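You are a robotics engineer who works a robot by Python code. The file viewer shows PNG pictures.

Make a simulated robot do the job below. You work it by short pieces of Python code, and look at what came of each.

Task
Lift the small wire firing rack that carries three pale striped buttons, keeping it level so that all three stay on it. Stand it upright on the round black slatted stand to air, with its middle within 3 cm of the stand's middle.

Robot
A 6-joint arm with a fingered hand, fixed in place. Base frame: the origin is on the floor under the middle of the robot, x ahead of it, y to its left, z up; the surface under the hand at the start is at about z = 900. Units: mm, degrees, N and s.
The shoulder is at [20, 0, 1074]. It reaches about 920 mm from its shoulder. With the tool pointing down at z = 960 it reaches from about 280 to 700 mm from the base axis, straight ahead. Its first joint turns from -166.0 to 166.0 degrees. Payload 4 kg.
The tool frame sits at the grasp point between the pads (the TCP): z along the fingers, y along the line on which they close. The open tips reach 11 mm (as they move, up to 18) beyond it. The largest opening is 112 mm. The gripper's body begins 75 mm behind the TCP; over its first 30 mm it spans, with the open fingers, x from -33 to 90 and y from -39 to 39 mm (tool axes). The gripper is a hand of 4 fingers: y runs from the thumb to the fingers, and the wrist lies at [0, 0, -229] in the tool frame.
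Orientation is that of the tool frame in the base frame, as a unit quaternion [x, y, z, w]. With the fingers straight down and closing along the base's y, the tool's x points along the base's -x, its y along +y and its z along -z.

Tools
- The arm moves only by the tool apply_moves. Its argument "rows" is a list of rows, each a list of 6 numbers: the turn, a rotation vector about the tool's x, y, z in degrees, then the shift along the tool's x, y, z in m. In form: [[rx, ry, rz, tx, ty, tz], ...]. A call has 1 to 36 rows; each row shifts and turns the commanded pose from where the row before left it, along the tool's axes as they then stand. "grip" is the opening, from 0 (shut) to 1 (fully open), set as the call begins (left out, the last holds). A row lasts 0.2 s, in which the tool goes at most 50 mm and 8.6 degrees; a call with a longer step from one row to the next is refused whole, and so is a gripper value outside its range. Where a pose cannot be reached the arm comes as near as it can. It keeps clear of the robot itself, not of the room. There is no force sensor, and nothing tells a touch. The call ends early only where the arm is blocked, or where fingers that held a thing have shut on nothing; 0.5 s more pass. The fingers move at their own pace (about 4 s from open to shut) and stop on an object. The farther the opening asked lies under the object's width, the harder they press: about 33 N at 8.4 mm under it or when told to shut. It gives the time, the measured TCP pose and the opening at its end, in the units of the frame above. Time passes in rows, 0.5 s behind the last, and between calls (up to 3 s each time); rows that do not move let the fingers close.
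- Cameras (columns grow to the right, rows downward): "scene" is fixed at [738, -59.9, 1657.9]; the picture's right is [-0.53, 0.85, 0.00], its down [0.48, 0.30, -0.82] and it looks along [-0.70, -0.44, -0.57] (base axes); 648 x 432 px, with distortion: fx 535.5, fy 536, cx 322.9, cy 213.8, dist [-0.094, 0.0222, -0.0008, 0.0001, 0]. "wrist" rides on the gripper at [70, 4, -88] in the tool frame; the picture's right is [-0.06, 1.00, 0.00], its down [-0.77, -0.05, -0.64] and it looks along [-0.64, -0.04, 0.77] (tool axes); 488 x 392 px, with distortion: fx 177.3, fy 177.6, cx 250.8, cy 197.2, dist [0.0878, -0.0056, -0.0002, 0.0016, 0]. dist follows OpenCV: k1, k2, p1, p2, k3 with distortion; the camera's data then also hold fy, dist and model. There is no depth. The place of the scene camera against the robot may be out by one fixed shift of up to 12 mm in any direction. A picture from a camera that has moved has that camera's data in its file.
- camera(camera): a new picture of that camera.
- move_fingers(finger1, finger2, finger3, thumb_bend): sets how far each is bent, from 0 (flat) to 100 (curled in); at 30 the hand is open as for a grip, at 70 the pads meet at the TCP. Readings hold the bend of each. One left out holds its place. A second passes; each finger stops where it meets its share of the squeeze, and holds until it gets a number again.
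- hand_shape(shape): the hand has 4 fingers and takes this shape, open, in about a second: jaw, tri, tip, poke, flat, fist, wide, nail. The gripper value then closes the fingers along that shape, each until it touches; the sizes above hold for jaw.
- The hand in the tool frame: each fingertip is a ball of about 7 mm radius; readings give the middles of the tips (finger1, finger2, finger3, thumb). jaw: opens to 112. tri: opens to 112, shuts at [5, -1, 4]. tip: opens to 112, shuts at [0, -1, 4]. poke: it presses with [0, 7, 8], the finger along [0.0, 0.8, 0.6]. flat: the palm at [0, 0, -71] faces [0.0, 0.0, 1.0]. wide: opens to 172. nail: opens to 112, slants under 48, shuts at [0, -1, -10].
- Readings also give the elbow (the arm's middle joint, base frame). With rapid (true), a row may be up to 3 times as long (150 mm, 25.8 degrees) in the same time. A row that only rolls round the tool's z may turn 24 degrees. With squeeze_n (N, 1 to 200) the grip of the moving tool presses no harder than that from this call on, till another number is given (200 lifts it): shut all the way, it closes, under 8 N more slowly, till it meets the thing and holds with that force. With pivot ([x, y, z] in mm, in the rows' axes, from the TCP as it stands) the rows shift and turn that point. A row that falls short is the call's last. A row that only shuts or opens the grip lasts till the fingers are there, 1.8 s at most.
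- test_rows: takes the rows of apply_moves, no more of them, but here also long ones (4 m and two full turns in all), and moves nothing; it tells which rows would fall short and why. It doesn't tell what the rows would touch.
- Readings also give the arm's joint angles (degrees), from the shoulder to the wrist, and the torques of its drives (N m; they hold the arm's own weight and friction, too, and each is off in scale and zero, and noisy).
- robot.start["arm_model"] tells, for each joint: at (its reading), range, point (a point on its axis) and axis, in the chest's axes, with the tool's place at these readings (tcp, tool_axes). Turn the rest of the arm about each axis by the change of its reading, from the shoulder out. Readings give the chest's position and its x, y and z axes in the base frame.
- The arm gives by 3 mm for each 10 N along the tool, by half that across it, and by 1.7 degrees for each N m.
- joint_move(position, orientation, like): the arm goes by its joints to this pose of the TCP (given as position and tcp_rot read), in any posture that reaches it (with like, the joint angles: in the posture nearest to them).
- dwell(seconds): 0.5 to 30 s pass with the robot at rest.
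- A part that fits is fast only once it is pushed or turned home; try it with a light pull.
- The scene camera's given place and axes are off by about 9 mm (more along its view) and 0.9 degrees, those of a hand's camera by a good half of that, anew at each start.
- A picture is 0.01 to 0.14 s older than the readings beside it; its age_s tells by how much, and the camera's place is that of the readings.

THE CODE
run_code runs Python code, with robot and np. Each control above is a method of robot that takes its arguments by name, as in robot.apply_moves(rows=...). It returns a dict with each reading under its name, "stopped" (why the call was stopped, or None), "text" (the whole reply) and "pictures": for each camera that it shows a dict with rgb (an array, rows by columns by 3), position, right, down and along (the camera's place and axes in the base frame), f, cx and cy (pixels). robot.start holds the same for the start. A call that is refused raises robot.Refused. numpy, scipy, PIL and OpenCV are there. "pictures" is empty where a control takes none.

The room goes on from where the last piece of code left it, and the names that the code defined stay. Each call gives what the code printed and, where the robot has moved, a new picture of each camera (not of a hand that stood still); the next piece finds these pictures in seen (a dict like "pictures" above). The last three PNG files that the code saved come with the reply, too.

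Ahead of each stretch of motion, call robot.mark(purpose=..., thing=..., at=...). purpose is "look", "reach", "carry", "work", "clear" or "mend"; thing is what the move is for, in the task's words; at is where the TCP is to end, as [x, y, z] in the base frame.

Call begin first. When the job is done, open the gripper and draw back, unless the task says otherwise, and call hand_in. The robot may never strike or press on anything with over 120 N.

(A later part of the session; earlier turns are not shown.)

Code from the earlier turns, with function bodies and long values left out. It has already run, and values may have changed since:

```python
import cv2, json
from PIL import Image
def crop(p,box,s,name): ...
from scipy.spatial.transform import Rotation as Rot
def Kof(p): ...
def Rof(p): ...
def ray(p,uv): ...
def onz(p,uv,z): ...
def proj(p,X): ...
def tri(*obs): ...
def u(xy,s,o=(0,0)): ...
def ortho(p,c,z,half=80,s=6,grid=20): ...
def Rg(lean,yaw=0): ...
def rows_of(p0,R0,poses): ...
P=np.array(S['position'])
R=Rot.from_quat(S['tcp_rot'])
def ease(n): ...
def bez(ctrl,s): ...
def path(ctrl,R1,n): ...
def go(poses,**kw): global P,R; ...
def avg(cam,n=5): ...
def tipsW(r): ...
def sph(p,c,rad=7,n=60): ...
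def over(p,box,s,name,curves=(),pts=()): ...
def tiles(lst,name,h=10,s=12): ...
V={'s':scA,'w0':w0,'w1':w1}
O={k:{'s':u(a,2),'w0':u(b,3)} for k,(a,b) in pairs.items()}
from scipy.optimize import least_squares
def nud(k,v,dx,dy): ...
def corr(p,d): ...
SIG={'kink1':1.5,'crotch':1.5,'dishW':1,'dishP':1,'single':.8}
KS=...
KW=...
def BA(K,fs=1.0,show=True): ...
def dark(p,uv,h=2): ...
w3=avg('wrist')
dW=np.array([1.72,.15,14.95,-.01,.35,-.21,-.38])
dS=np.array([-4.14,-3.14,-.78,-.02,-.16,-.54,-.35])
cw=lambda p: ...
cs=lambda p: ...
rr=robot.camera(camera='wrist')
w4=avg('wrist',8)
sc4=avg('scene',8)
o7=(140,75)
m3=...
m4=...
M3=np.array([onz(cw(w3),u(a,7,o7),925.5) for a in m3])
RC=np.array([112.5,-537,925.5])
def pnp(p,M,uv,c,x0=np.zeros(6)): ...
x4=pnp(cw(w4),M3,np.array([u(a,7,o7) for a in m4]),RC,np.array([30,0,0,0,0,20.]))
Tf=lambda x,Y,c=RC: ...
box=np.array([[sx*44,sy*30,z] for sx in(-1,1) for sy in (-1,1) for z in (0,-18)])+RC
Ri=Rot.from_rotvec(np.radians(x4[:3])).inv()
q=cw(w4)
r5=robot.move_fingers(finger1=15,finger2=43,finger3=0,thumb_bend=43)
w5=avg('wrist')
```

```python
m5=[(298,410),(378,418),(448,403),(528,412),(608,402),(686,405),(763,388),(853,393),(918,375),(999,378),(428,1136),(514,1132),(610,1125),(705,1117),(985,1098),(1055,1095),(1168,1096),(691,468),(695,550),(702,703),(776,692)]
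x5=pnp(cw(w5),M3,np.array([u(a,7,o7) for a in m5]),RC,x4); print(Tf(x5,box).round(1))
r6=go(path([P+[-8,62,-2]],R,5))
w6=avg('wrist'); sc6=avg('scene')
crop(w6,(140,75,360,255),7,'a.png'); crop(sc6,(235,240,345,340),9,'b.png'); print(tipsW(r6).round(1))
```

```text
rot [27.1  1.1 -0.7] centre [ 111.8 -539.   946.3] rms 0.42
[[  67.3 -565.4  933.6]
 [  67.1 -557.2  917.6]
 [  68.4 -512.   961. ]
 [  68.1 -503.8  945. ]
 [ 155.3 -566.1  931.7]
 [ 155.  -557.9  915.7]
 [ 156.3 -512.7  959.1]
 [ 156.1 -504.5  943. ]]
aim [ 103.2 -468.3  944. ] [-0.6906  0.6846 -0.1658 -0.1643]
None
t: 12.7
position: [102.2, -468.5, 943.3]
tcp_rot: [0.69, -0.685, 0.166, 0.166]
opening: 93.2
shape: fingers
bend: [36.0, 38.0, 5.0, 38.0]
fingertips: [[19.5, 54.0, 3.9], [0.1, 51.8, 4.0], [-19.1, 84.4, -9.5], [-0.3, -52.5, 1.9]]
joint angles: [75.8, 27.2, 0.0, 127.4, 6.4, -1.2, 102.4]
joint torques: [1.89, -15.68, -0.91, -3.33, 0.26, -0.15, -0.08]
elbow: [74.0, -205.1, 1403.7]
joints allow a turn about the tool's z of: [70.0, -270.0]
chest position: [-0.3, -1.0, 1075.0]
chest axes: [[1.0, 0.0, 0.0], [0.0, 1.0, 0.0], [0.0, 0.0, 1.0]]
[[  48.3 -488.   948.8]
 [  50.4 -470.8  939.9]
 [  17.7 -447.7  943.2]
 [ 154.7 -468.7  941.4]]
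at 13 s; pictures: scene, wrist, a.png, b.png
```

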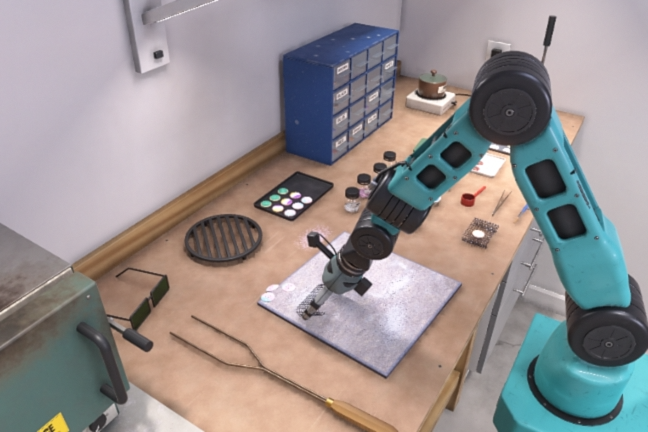

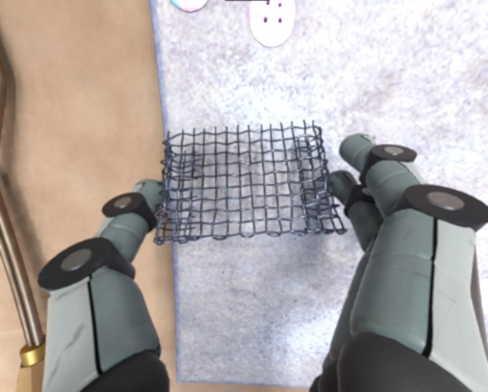

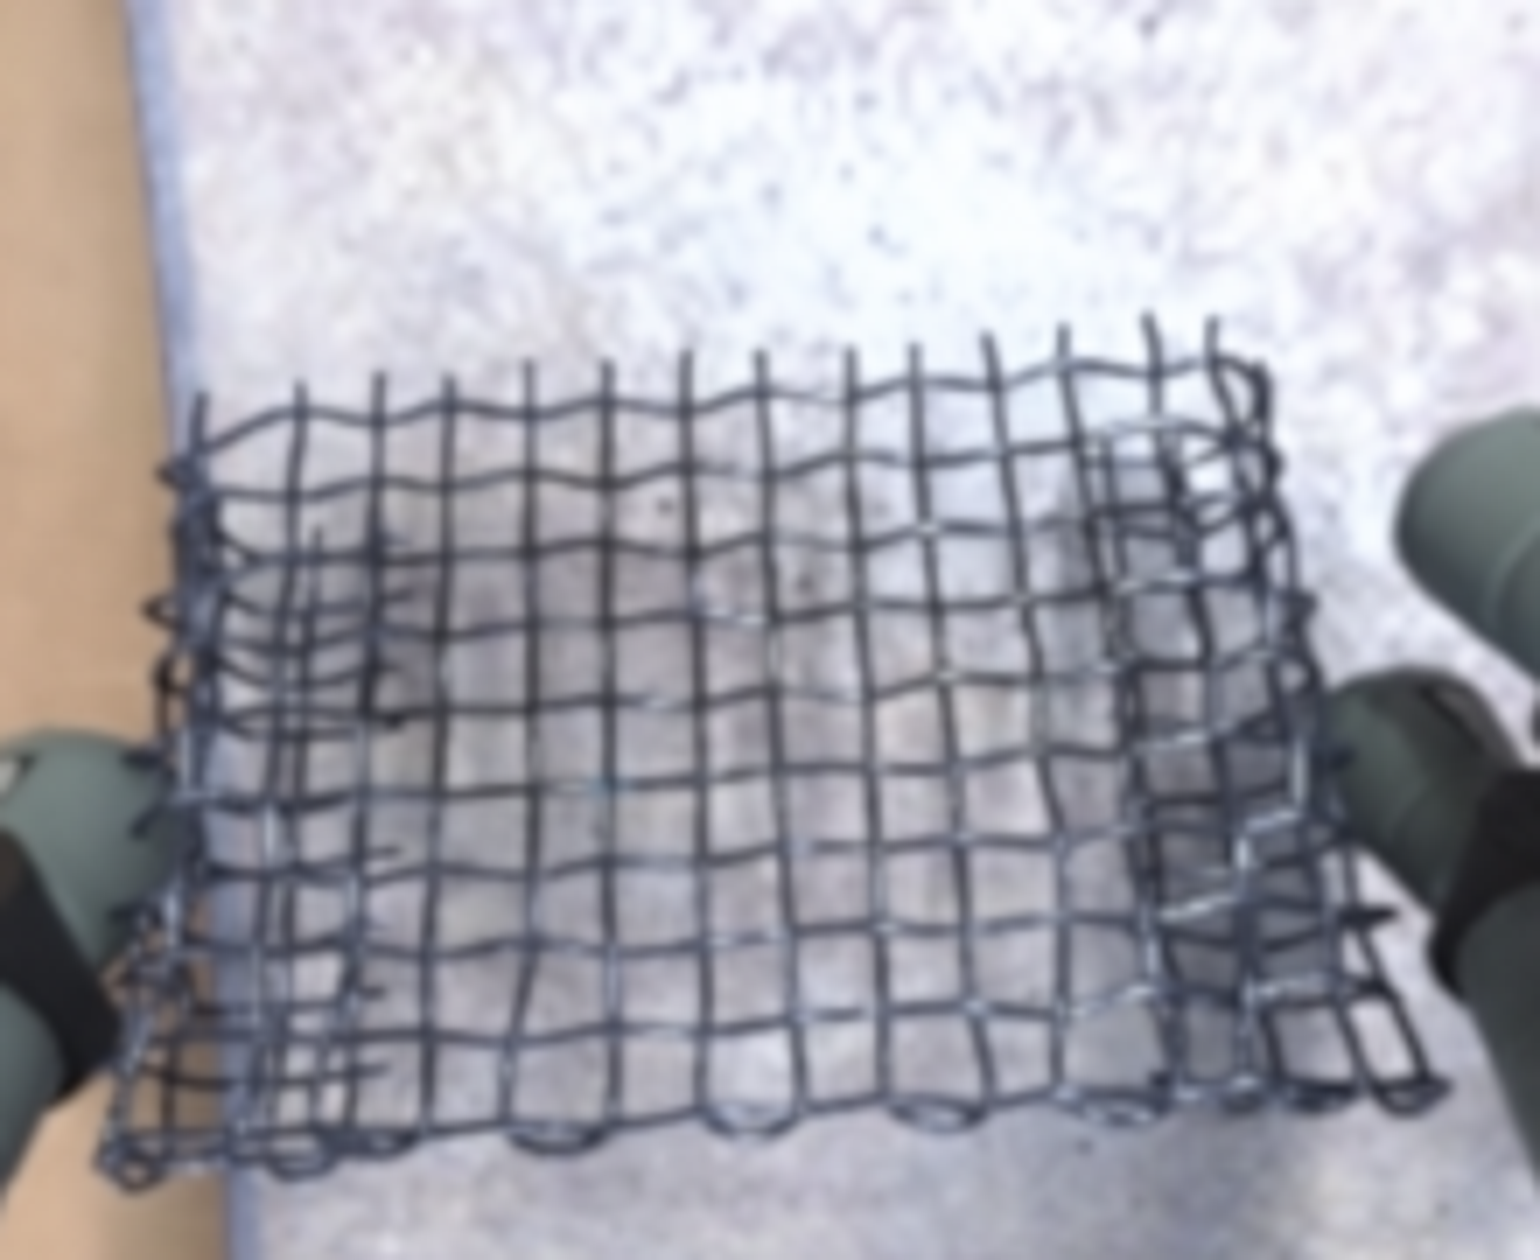

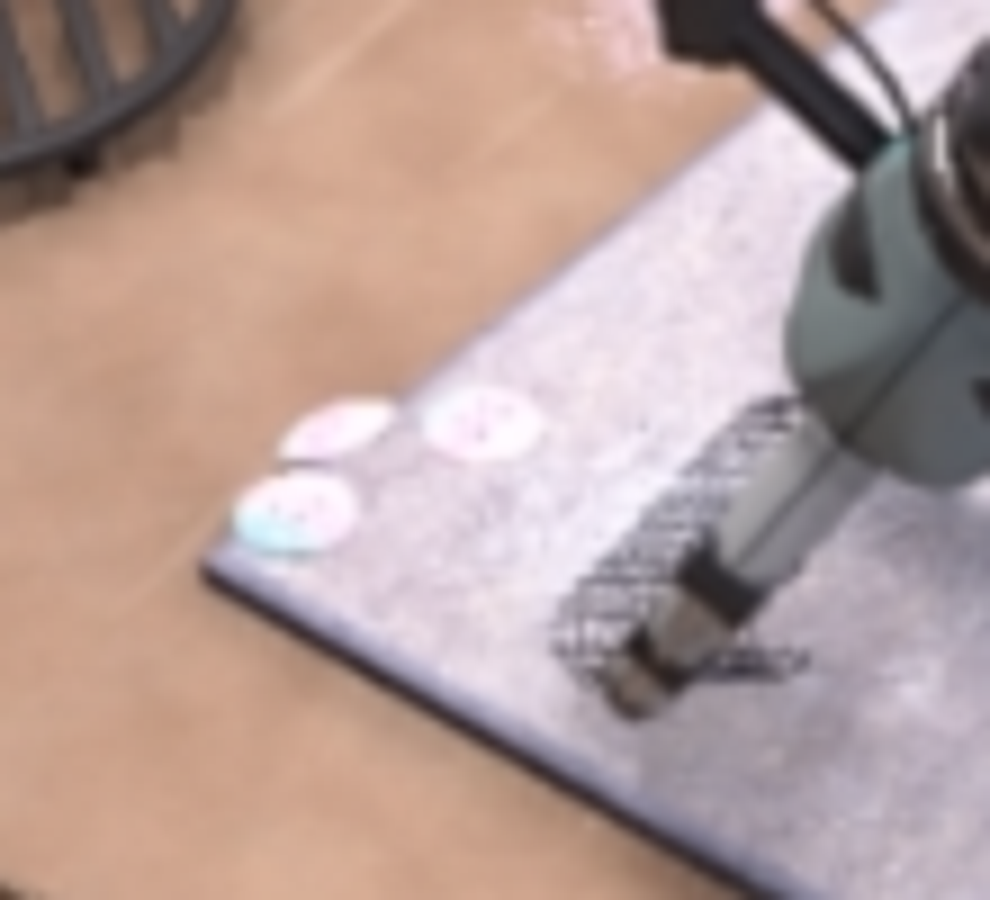

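```python
from scipy.ndimage import map_coordinates
def lines(p):
    g=np.asarray(p['rgb']).astype(np.float32).mean(2); c=cv2.morphologyEx(g,cv2.MORPH_CLOSE,np.ones((5,5))); return cv2.GaussianBlur((c-g)/c,(0,0),.7)
gx,gy=np.meshgrid(np.arange(-26,26,.4),np.arange(-32,32,.4)); GP=np.stack([gx.ravel(),gy.ravel(),0*gx.ravel()],1)+RC
samp=lambda L,p,x:map_coordinates(L,proj(p,Tf(x,GP)).T[::-1],order=1)
TPL=samp(lines(w5),cw(w5),x5)
def fitrack(p,x0):
    L=lines(p); s=least_squares(lambda x:samp(L,cw(p),x)-TPL,x0,diff_step=None,x_scale=1.0,jac='3-point')
    print('rot',s.x[:3].round(2),'centre',(RC+s.x[3:]).round(1),'corr',np.corrcoef(s.fun+TPL,TPL)[0,1].round(2)); return s.x
x6=fitrack(w6,x5+np.r_[0,0,0,np.array(r6['position'])-r5['position']])
P0=P.copy()
r7=go([(P0+d,R) for d in ([0,0,-3],[0,.5,-6.5],[0,3.5,-10],[0,6,-13.5],[0,7.8,-16.7],[0,8.7,-19.2],[0,9.2,-20.7])])
w7=avg('wrist'); sc7=avg('scene')
crop(w7,(140,75,360,255),7,'a.png'); crop(sc7,(235,240,345,340),9,'b.png'); print(tipsW(r7).round(1))
```

```text
rot [28.22  0.94 -0.79] centre [ 103.3 -475.7  946.4] corr 0.92
aim [ 103.2 -459.1  923.3] [-0.6906  0.6846 -0.1658 -0.1643]
None
t: 14.5
position: [103.2, -459.7, 923.4]
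tcp_rot: [0.69, -0.684, 0.166, 0.166]
opening: 93.2
shape: fingers
bend: [36.0, 38.0, 5.0, 38.0]
fingertips: [[19.5, 54.0, 3.9], [0.1, 51.8, 4.0], [-19.1, 84.4, -9.5], [-0.3, -52.5, 1.9]]
joint angles: [75.5, 29.4, 0.0, 129.9, 6.6, -5.8, 103.2]
joint torques: [1.64, -15.63, -0.87, -2.75, 0.33, -0.2, -0.05]
elbow: [73.6, -214.1, 1393.8]
joints allow a turn about the tool's z of: [70.0, -270.0]
chest position: [-0.3, -1.0, 1075.0]
chest axes: [[1.0, 0.0, 0.0], [0.0, 1.0, 0.0], [0.0, 0.0, 1.0]]
[[  49.4 -479.3  928.9]
 [  51.4 -462.   920. ]
 [  18.6 -439.1  923.3]
 [ 155.7 -459.9  921.5]]
at 15 s; pictures: scene, wrist, a.png, b.png
```

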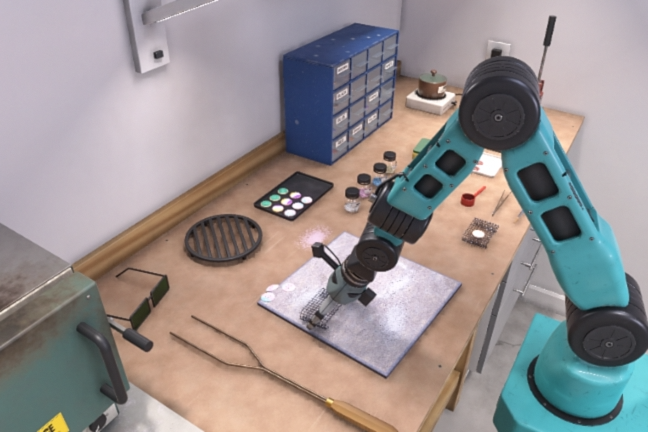

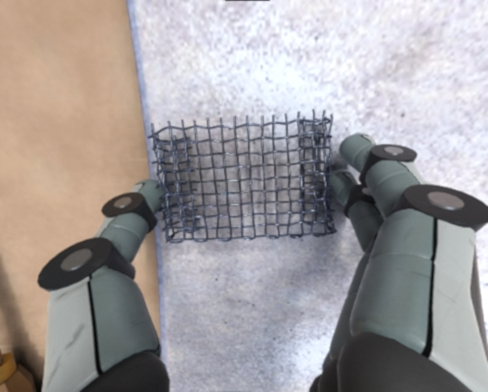

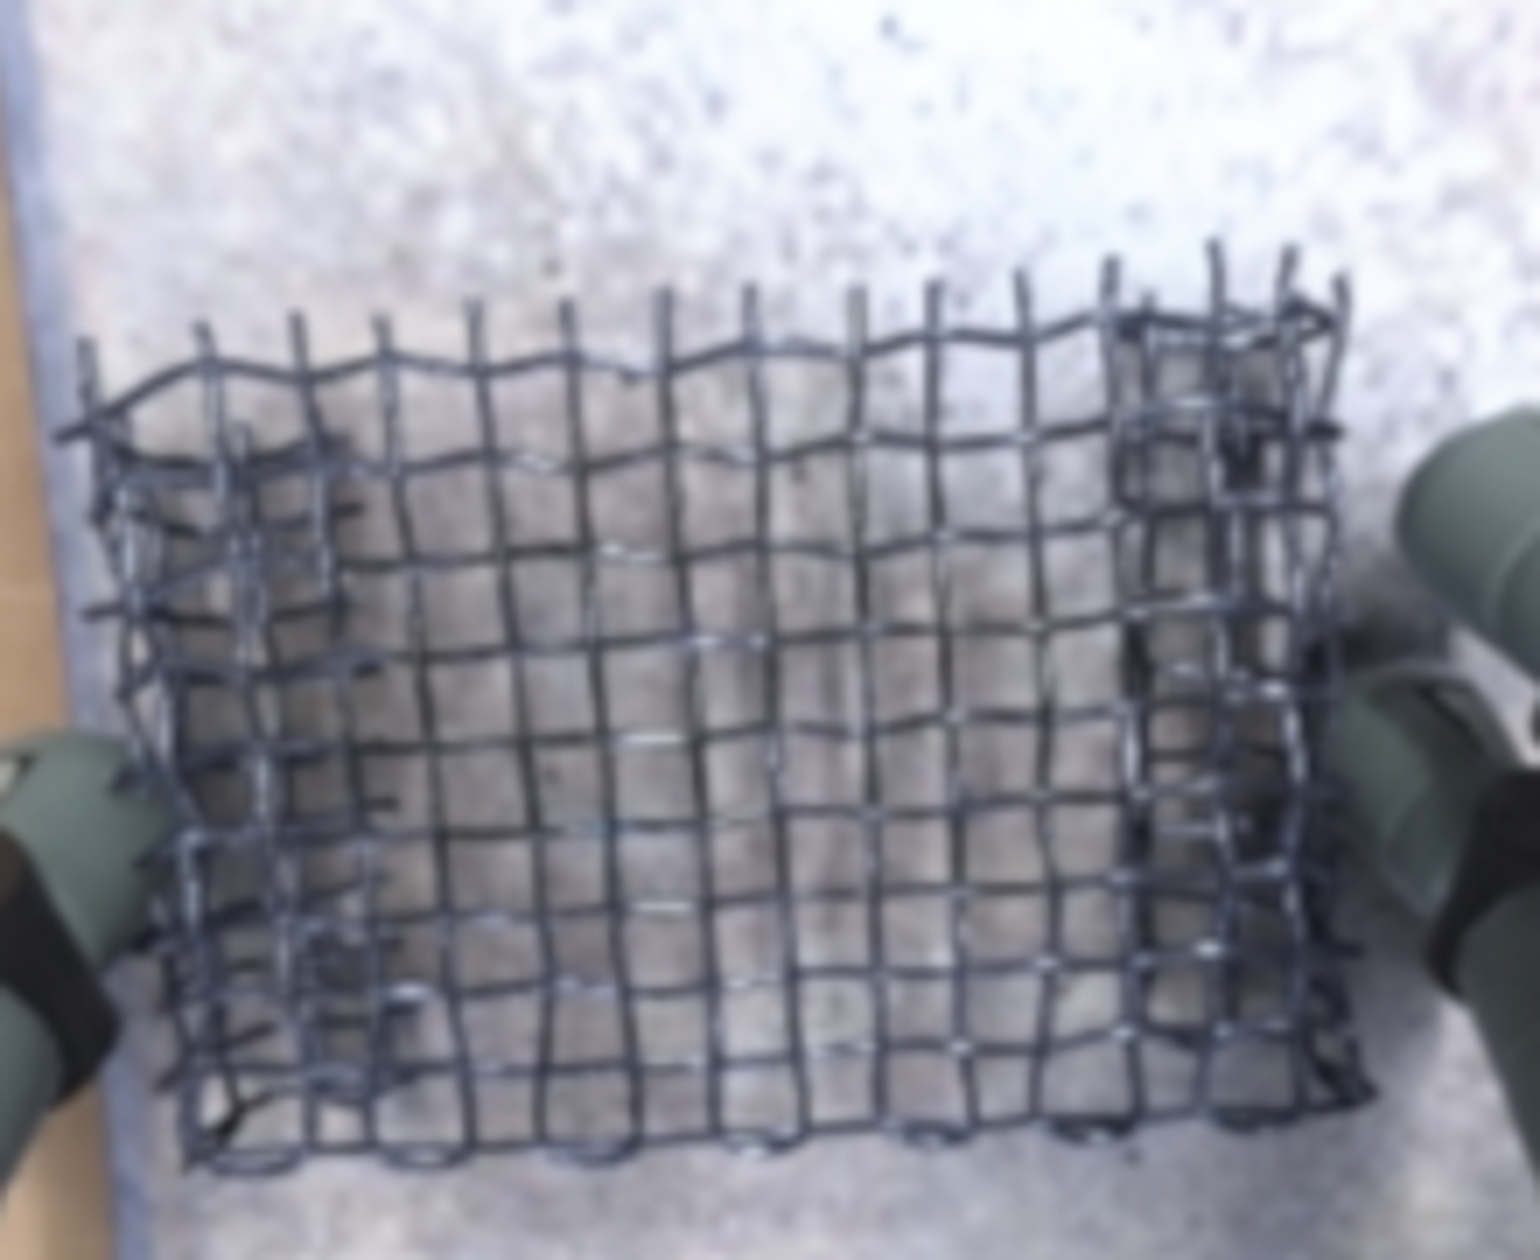

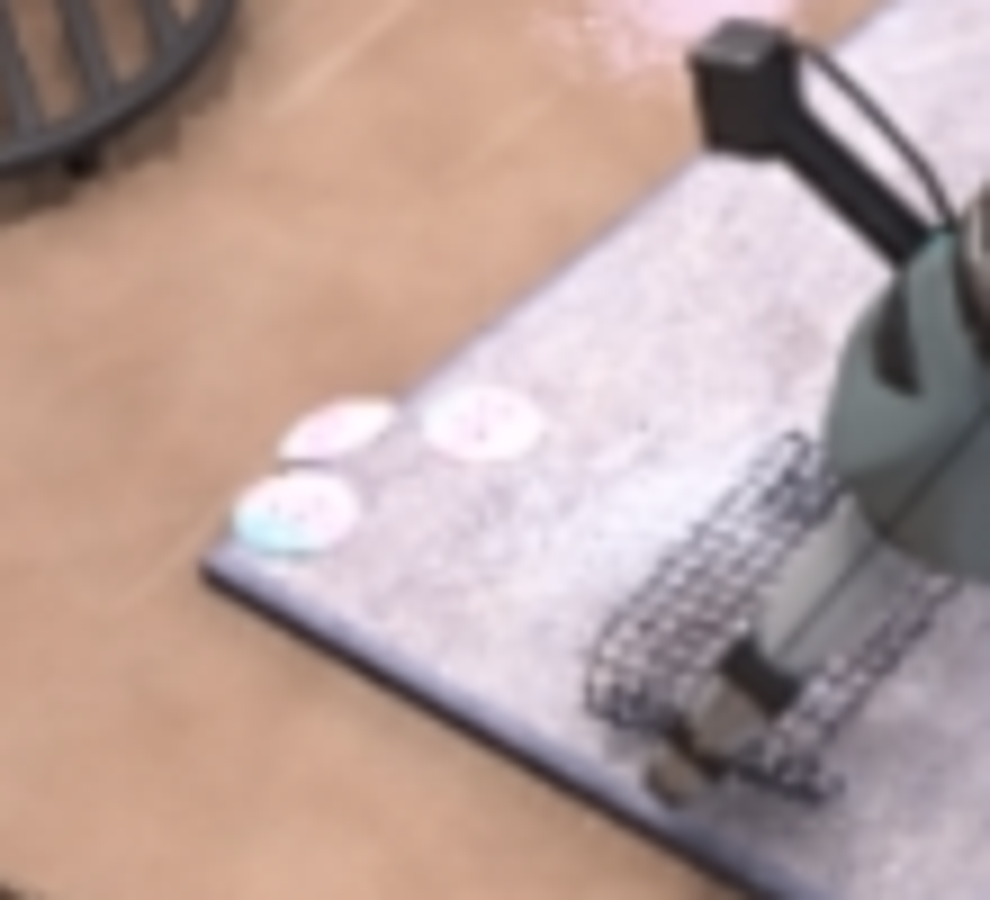

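```python
m7=[(210,367),(306,378),(388,360),(480,372),(572,358),(668,366),(756,349),(858,351),(933,336),(1025,335),(468,1147),(542,1145),(635,1139),(715,1135),(970,1125),(1035,1122),(1135,1118),(672,455),(682,558),(700,740),(774,730)]
x7=pnp(cw(w7),M3,np.array([u(a,7,o7) for a in m7]),RC,np.array([0,0,0,-8,70,0.])); x7=fitrack(w7,x7)
o9=(235,240)
print('b2',tri((cw(w5),u((830,95),7,o7)),(cs(sc7),u((338,430),9,o9))))
print('b3',tri((cw(w5),u((522,235),7,o7)),(cs(sc7),u((296,512),9,o9))))
print('b1',tri((cw(w6),(271.5,17)),(cs(sc7),u((483,423),9,o9))),onz(cs(sc7),u((483,423),9,o9),909.5))
Image.fromarray(ortho(cs(sc7),(110,-530),909.5,half=100,s=5,grid=20)).save('a.png')
Image.fromarray(ortho(cw(w5),(110,-580),905,half=50,s=9,grid=10)).save('b.png')
```

```text
rot [ 2.5  0.5 -1.2] centre [ 104.8 -463.8  927.2] rms 0.23
rot [ 2.44  1.79 -0.97] centre [ 104.9 -463.8  927.1] corr 0.8
b2 (array([ 101.7, -592.3,  907.2]), [0.8, 0.8])
b3 (array([ 131.2, -581.5,  910.3]), [0.6, 0.6])
b1 (array([  84.8, -562.1,  911.2]), [0.1, 0.1]) [  83.3256825  -563.30220534  909.5       ]
at 15 s; pictures: a.png, b.png
```

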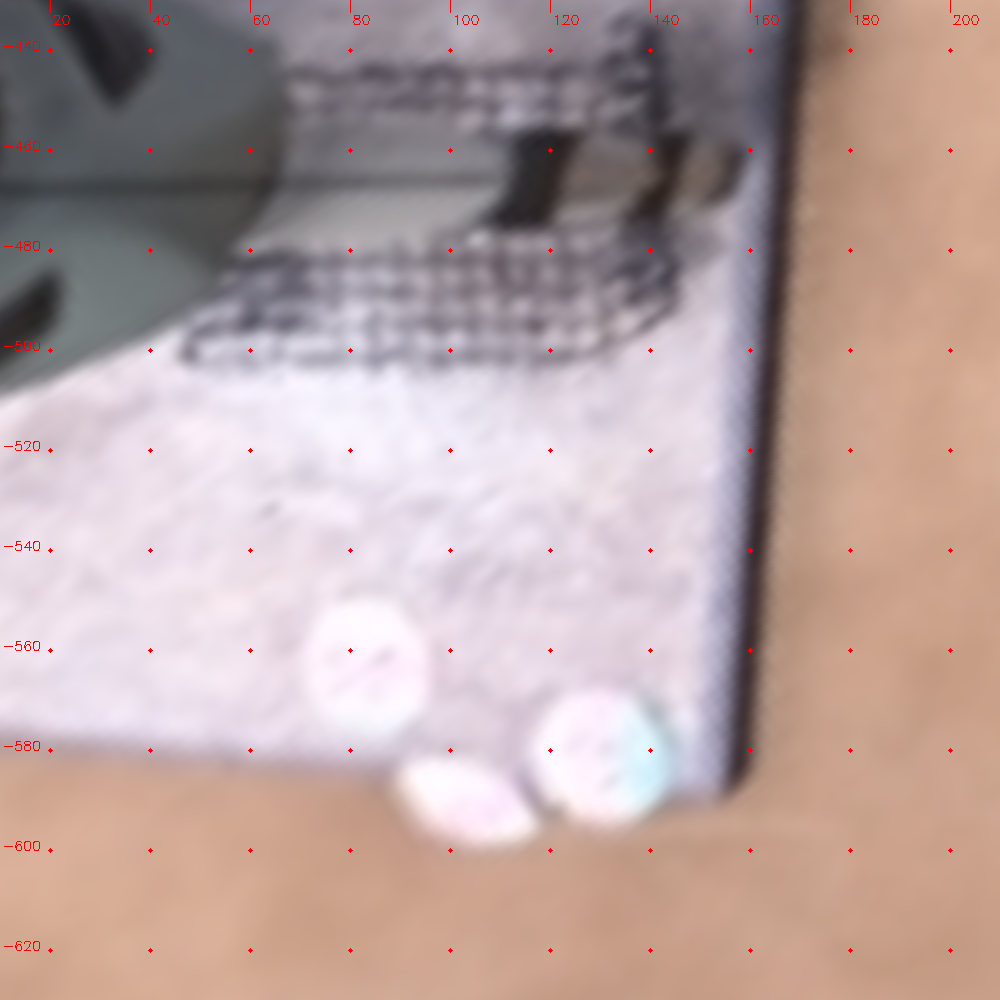

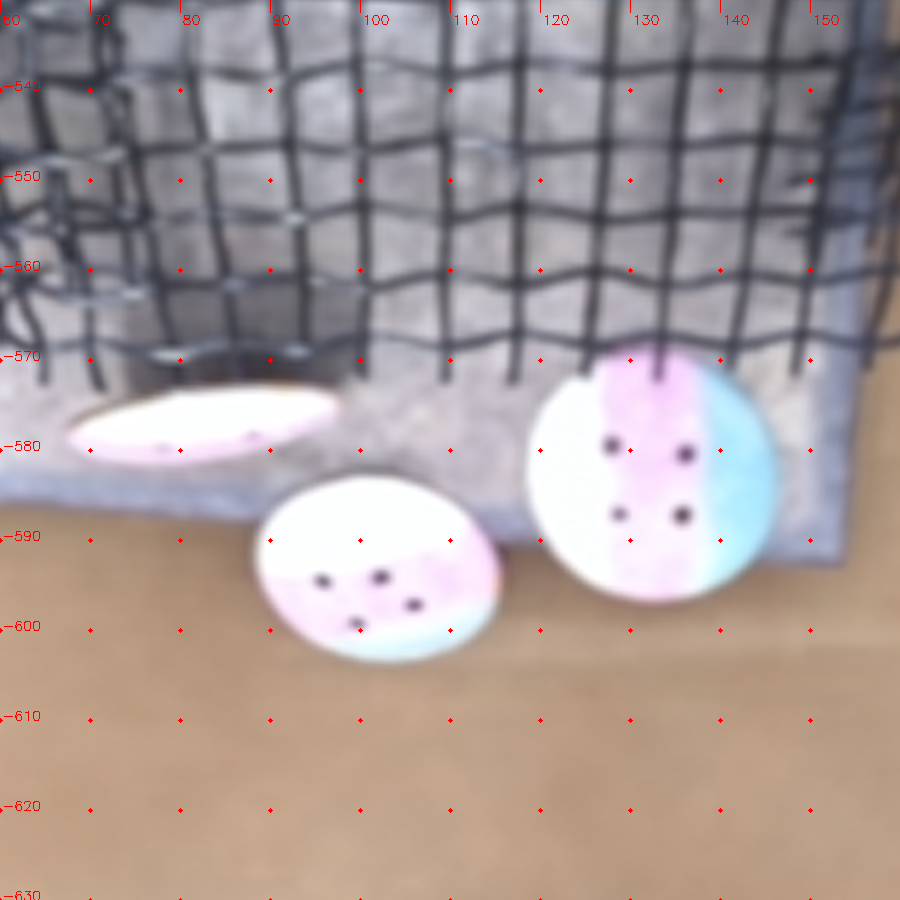

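```python
robot.mark(purpose='mend',thing='first pale striped button',at=[84,-562,912])
print(robot.hand_shape(shape='nail')['text'])
poses=path([P+[0,0,60],(88,-545,975),(84.3,-562.5,935)],Rg(0,18),15)
poses=poses[1:]
r=go(poses[:3]); r8=go(poses[3:],grip=38/112)
w8=avg('wrist'); sc8=avg('scene')
crop(w8,(0,0,488,392),3,'a.png'); crop(sc8,(235,240,345,340),9,'b.png'); print(tipsW(r8).round(1))
```

```text
t: 15.4
position: [103.2, -459.7, 923.4]
tcp_rot: [0.69, -0.684, 0.166, 0.166]
opening: 111.4
shape: nail
bend: [6.0, 30.0, 1.0, 30.0]
fingertips: [[19.0, 83.3, -8.2], [0.0, 61.9, 4.0], [-18.6, 85.4, -9.7], [0.3, -62.4, 4.0]]
joint angles: [75.5, 29.4, 0.0, 129.9, 6.6, -5.7, 103.2]
joint torques: [1.9, -16.08, -0.9, -2.43, 0.29, -0.17, -0.09]
elbow: [73.6, -214.1, 1393.8]
chest position: [-0.3, -1.0, 1075.0]
chest axes: [[1.0, 0.0, 0.0], [0.0, 1.0, 0.0], [0.0, 0.0, 1.0]]
aim [ 102.1 -465.5  947.6] [-0.7142  0.6721 -0.1389 -0.1377]
None
t: 16.5
position: [100.8, -466.2, 946.4]
tcp_rot: [0.713, -0.673, 0.139, 0.138]
opening: 111.3
shape: nail
bend: [3.0, 30.0, 2.0, 27.0]
fingertips: [[19.5, 84.8, -9.3], [-0.3, 61.8, 4.1], [-18.6, 85.4, -9.7], [0.0, -64.6, 2.5]]
joint angles: [77.5, 27.0, 0.0, 124.6, 4.1, 6.2, 97.8]
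joint torques: [2.05, -15.35, -0.91, -3.15, 0.13, -0.24, -0.1]
elbow: [65.7, -203.1, 1405.8]
joints allow a turn about the tool's z of: [70.0, -270.0]
chest position: [-0.3, -1.0, 1075.0]
chest axes: [[1.0, 0.0, 0.0], [0.0, 1.0, 0.0], [0.0, 0.0, 1.0]]
aim [  84.3 -562.5  935. ] [-0.809   0.5878  0.      0.    ]
None
t: 19.2
position: [84.2, -563.1, 933.3]
tcp_rot: [0.809, -0.587, -0.001, -0.001]
opening: 38.3
shape: nail
bend: [4.0, 61.0, 6.0, 42.0]
fingertips: [[18.7, 84.3, -8.2], [0.2, 25.0, -9.4], [-18.8, 81.8, -5.6], [0.2, -26.9, -11.2]]
joint angles: [83.6, 46.0, 0.0, 81.7, 0.0, 52.4, 78.2]
joint torques: [1.4, -23.49, -1.02, -4.74, -0.01, 0.26, -0.03]
elbow: [54.0, -300.9, 1318.2]
joints allow a turn about the tool's z of: [90.0, -250.0]
chest position: [-0.3, -1.0, 1075.0]
chest axes: [[1.0, 0.0, 0.0], [0.0, 1.0, 0.0], [0.0, 0.0, 1.0]]
[[   9.9 -607.1  941.4]
 [  60.5 -571.1  942.7]
 [   0.6 -570.6  938.9]
 [ 109.8 -555.   944.5]]
at 19 s; pictures: scene, wrist, a.png, b.png
```

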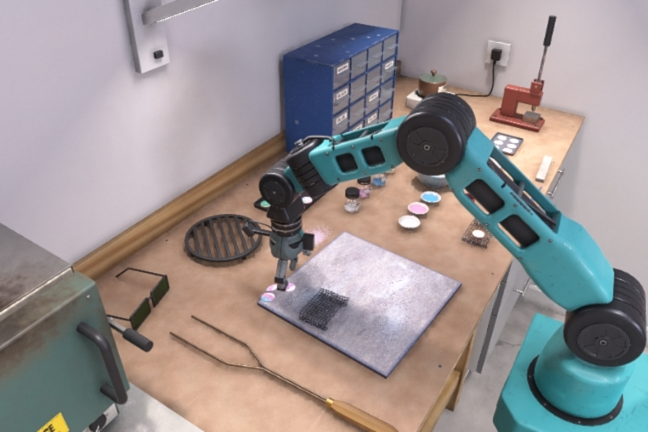

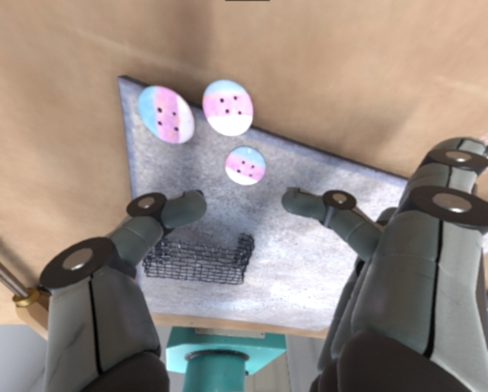

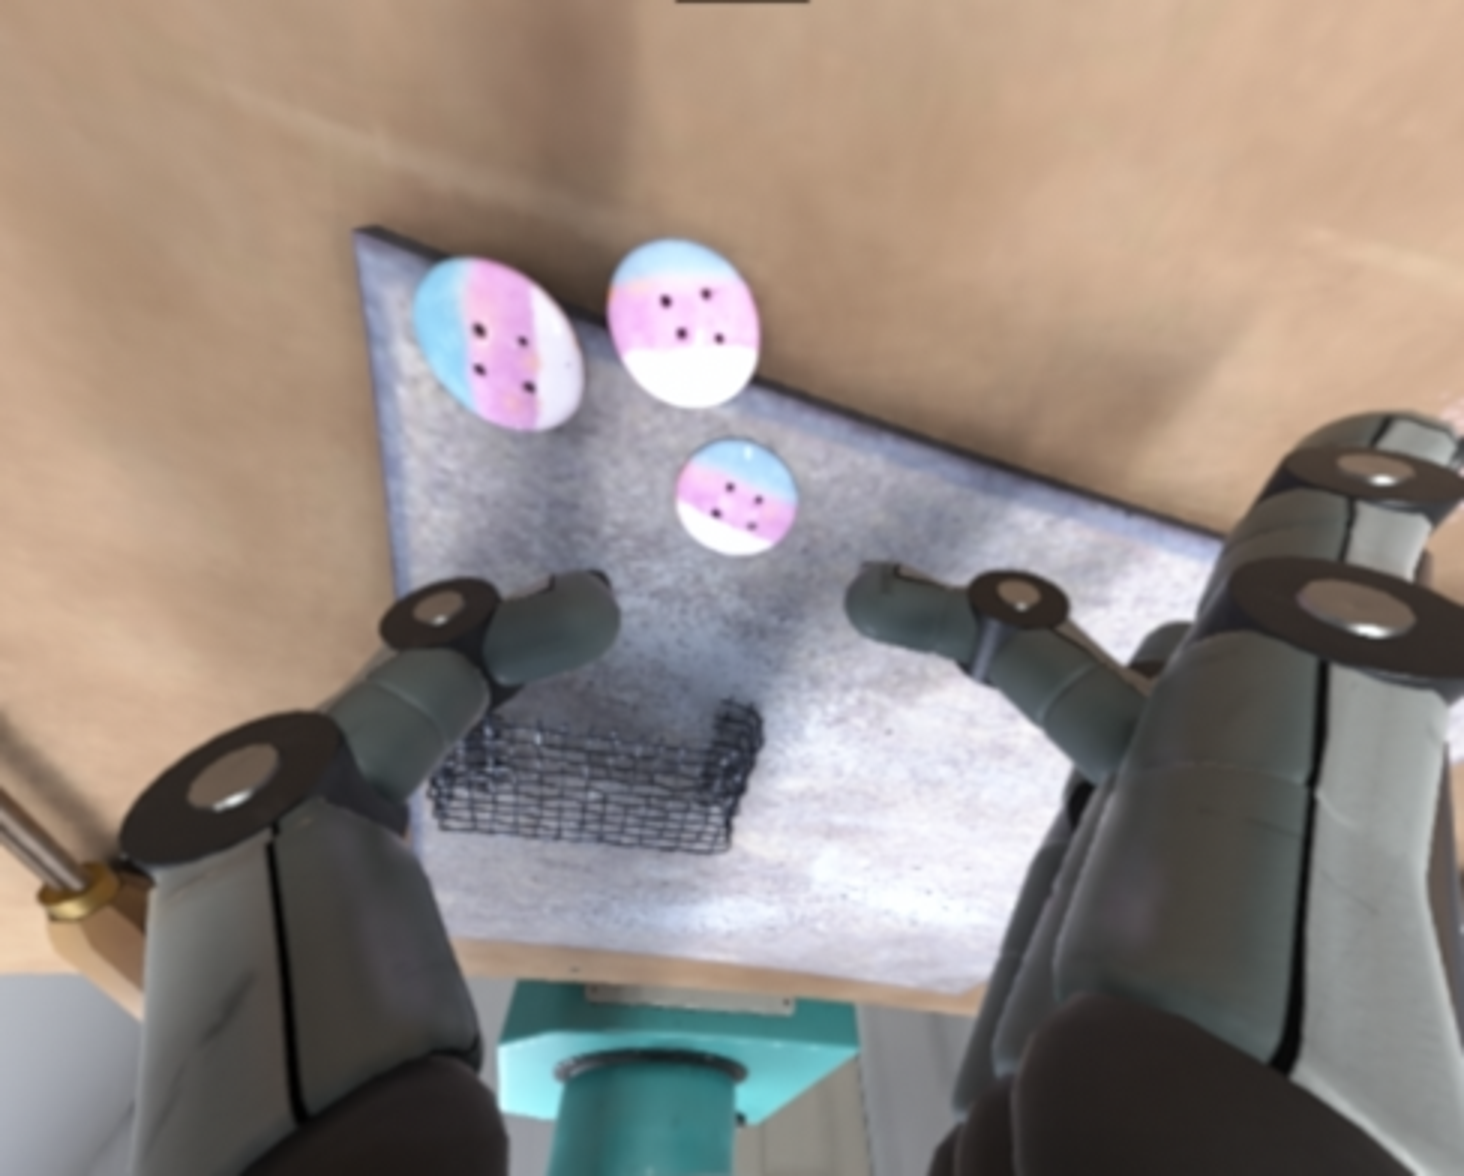

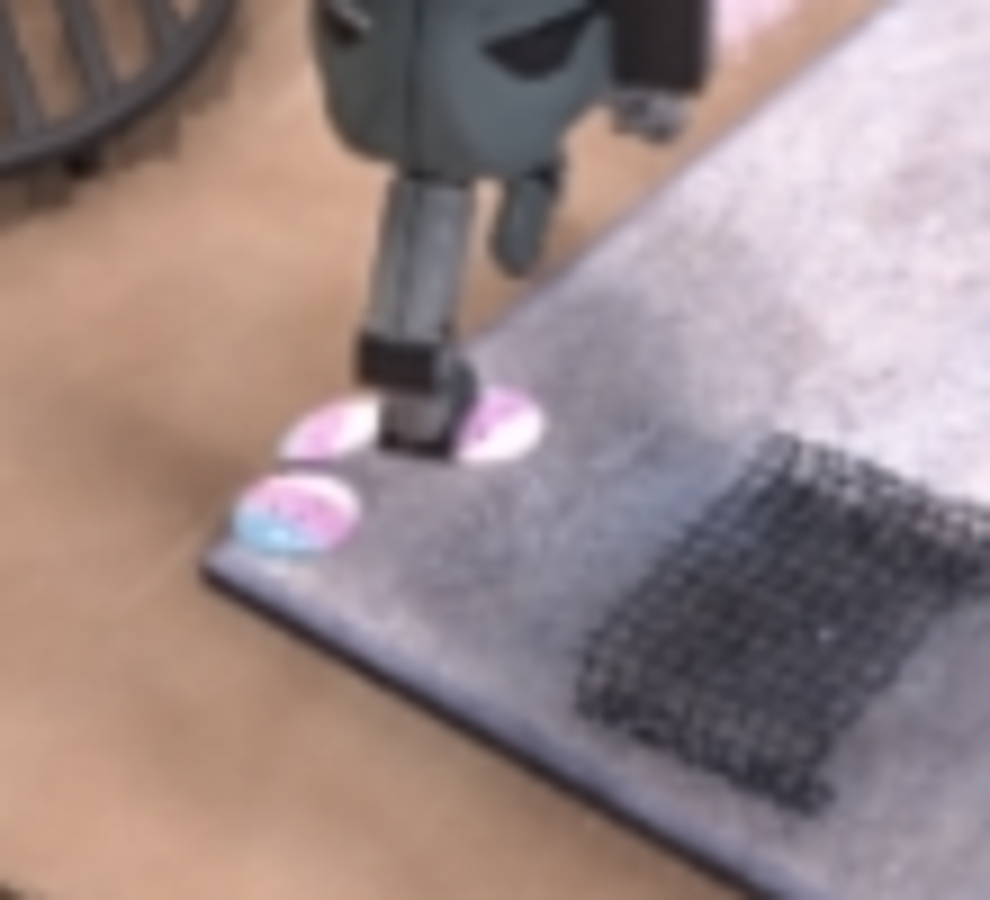

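```python
V['w5']=w5;V['w8']=w8
O['slabD']['w5']=u((290,128),7,o7);O['slabD']['w8']=u((352,229),3)
a5=[(484,190),(555,189),(487,269),(571,275),(785,53),(852,23),(825,90),(894,79)]
a8=[(479,330),(522,341),(479,370),(529,386),(666,301),(706,294),(682,333),(719,338)]
for i,(a,b) in enumerate(zip(a5,a8)):
    O['g%d'%i]={'w5':dark(w5,u(a,7,o7)),'w8':dark(w8,u(b,3),3)}; SIG['g%d'%i]=.15
C,X=BA(KS,show=False); print(X['slabD'])
C2,X2=BA(KS+KW,show=False)
for k in X2:
    if k[0] in 'gs': print(k,X2[k].round(1))
Image.fromarray(ortho(C2['w8'],(105,-575),909,half=55,s=9,grid=10)).save('a.png')
over(C2['w8'],(120,130,370,250),6,'b.png',[sph(C2['w8'],c) for c in tipsW(r8)])
crop(w8,(135,225,265,295),11,'c.png')
```

```text
cost 37.8 dof 78 
 scene [-4.18 -4.28 -1.72 -0.03 -0.12 -0.42 -0.35] 
 wrist [ 3.27  0.81 13.67  0.17  0.28 -0.03 -0.56] [1.18 1.07 1.32 0.16 0.19 0.19 0.48]
[ 151.5029843  -592.34408793  907.65472685]
cost 49.5 dof 84 
 scene [-4.33 -3.01 -1.17 -0.01 -0.16 -0.5  -0.38] 
 wrist [ 1.55  0.21 14.98  0.01  0.39 -0.15 -0.5 ] [0.71 0.65 0.9  0.14 0.16 0.18 0.47]
slabA [-151.4 -567.3  907.3]
slabB [-127.2 -264.4  907.1]
slabC [ 177.5 -287.6  907.2]
slabD [ 152.7 -591.6  907.2]
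single [-300.4 -290.5  917.5]
g0 [ 133.9 -584.5  912.7]
g1 [ 127.3 -584.5  912.3]
g2 [ 134.3 -578.1  912.6]
g3 [ 126.5 -577.2  912.6]
g4 [ 105.7 -595.8  907.2]
g5 [  99.4 -598.4  905.7]
g6 [ 102.2 -592.2  909. ]
g7 [  95.8 -592.9  908.2]
at 19 s; pictures: a.png, b.png, c.png
```

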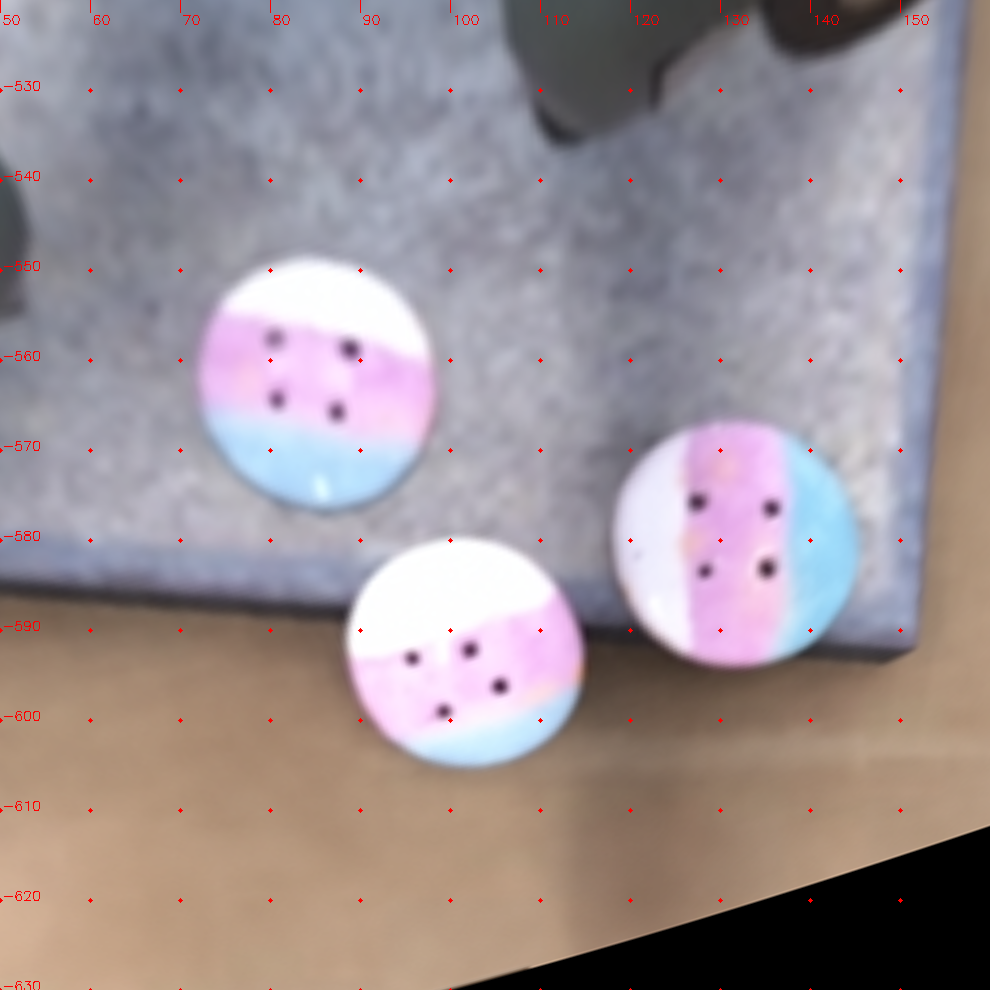

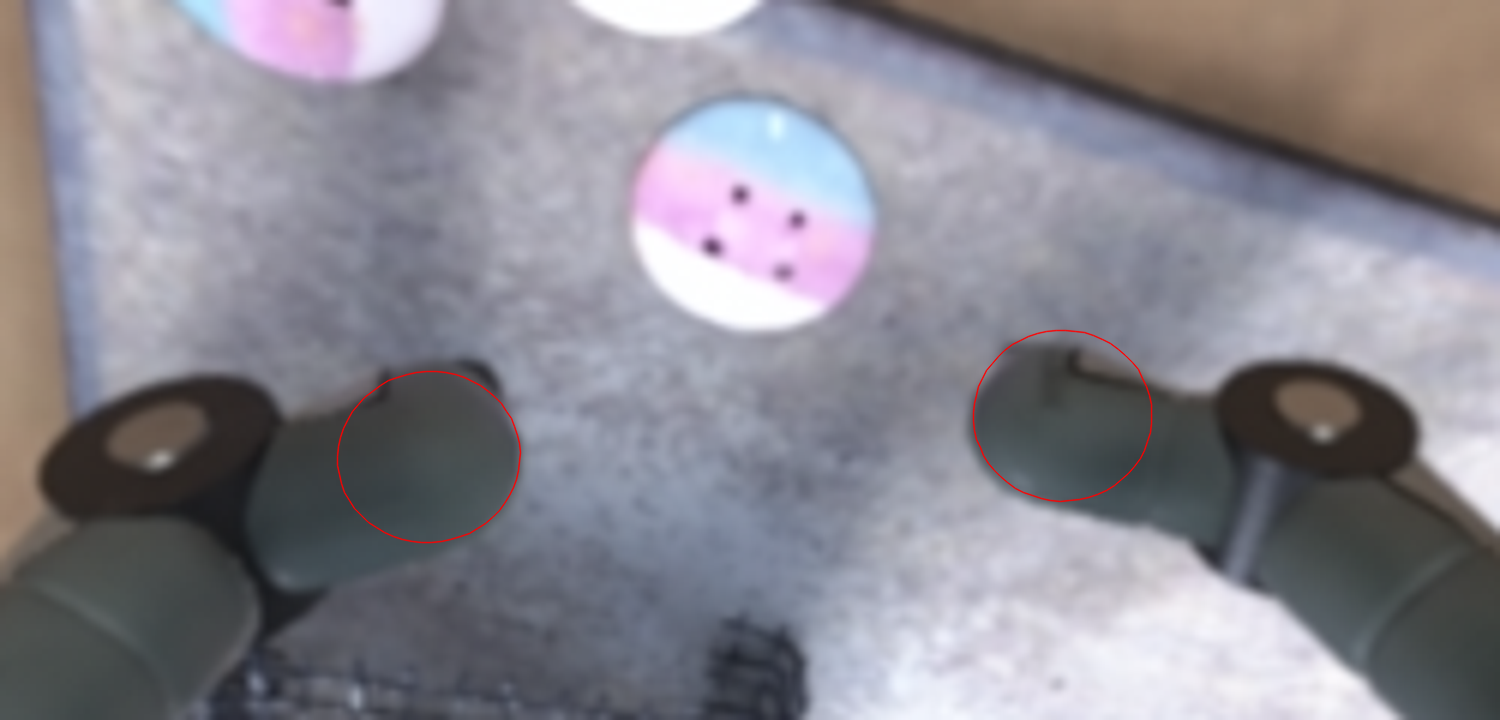

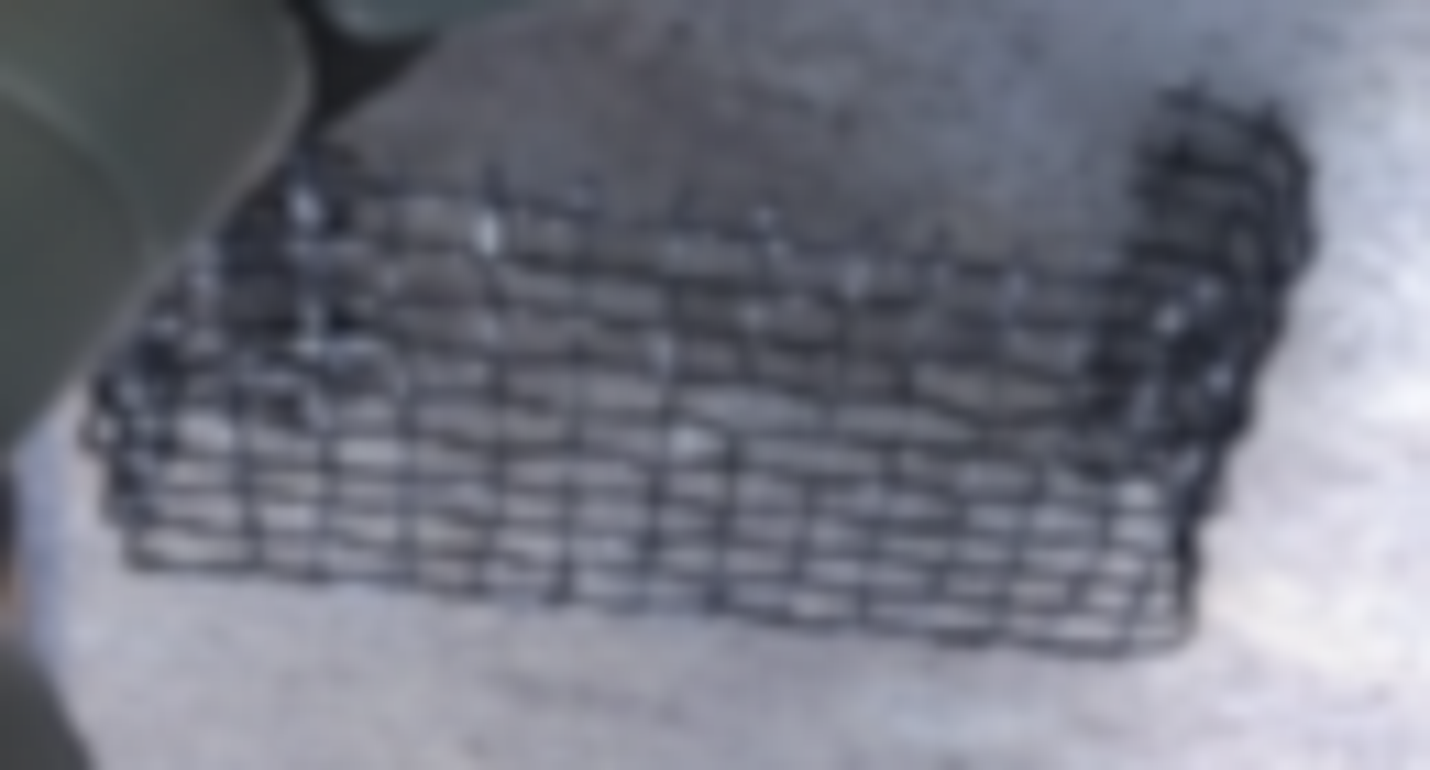

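```python
dW=np.array([1.55,.21,14.98,.01,.39,-.15,-.5]); dS=np.array([-4.33,-3.01,-1.17,-.01,-.16,-.5,-.38])
def look(r,box=(120,110,370,270),s=6,sbox=(235,240,365,345)):
    w=avg('wrist'); sc=avg('scene',3)
    over(cw(w),box,s,'a.png',[sph(cw(w),c) for c in tipsW(r)[[1,3]]]); crop(sc,sbox,8,'b.png'); print(tipsW(r).round(1)); return w,sc
robot.mark(purpose='mend',thing='first pale striped button',at=[84.5,-563,904])
r9=go(path([(84.5,-562.7,905)],Rg(0,33),6))
w9,sc9=look(r9)
Image.fromarray(ortho(cw(w9),(85,-565),909,half=45,s=9,grid=10)).save('c.png')
```

```text
aim [  84.5 -562.7  905. ] [-0.8788  0.4772  0.     -0.    ]
None
t: 20.7
position: [84.1, -562.1, 905.1]
tcp_rot: [0.878, -0.478, 0.001, -0.001]
opening: 37.8
shape: nail
bend: [4.0, 61.0, 6.0, 42.0]
fingertips: [[18.7, 84.3, -8.2], [0.2, 25.0, -9.4], [-19.1, 82.6, -7.5], [0.2, -26.9, -11.2]]
joint angles: [83.5, 48.4, 0.0, 82.6, 0.0, 49.1, 63.6]
joint torques: [2.88, -20.58, -0.93, -3.76, 0.26, 0.16, -0.14]
elbow: [57.3, -314.4, 1302.3]
joints allow a turn about the tool's z of: [100.0, -230.0]
chest position: [-0.3, -0.9, 1075.0]
chest axes: [[1.0, 0.0, 0.0], [0.0, 1.0, -0.0001], [0.0, 0.0001, 1.0]]
[[  23.4 -623.6  913.1]
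 [  63.2 -575.8  914.4]
 [   4.3 -590.9  912.4]
 [ 106.8 -547.7  916.4]]
at 21 s; pictures: scene, wrist, a.png, b.png, c.png
```

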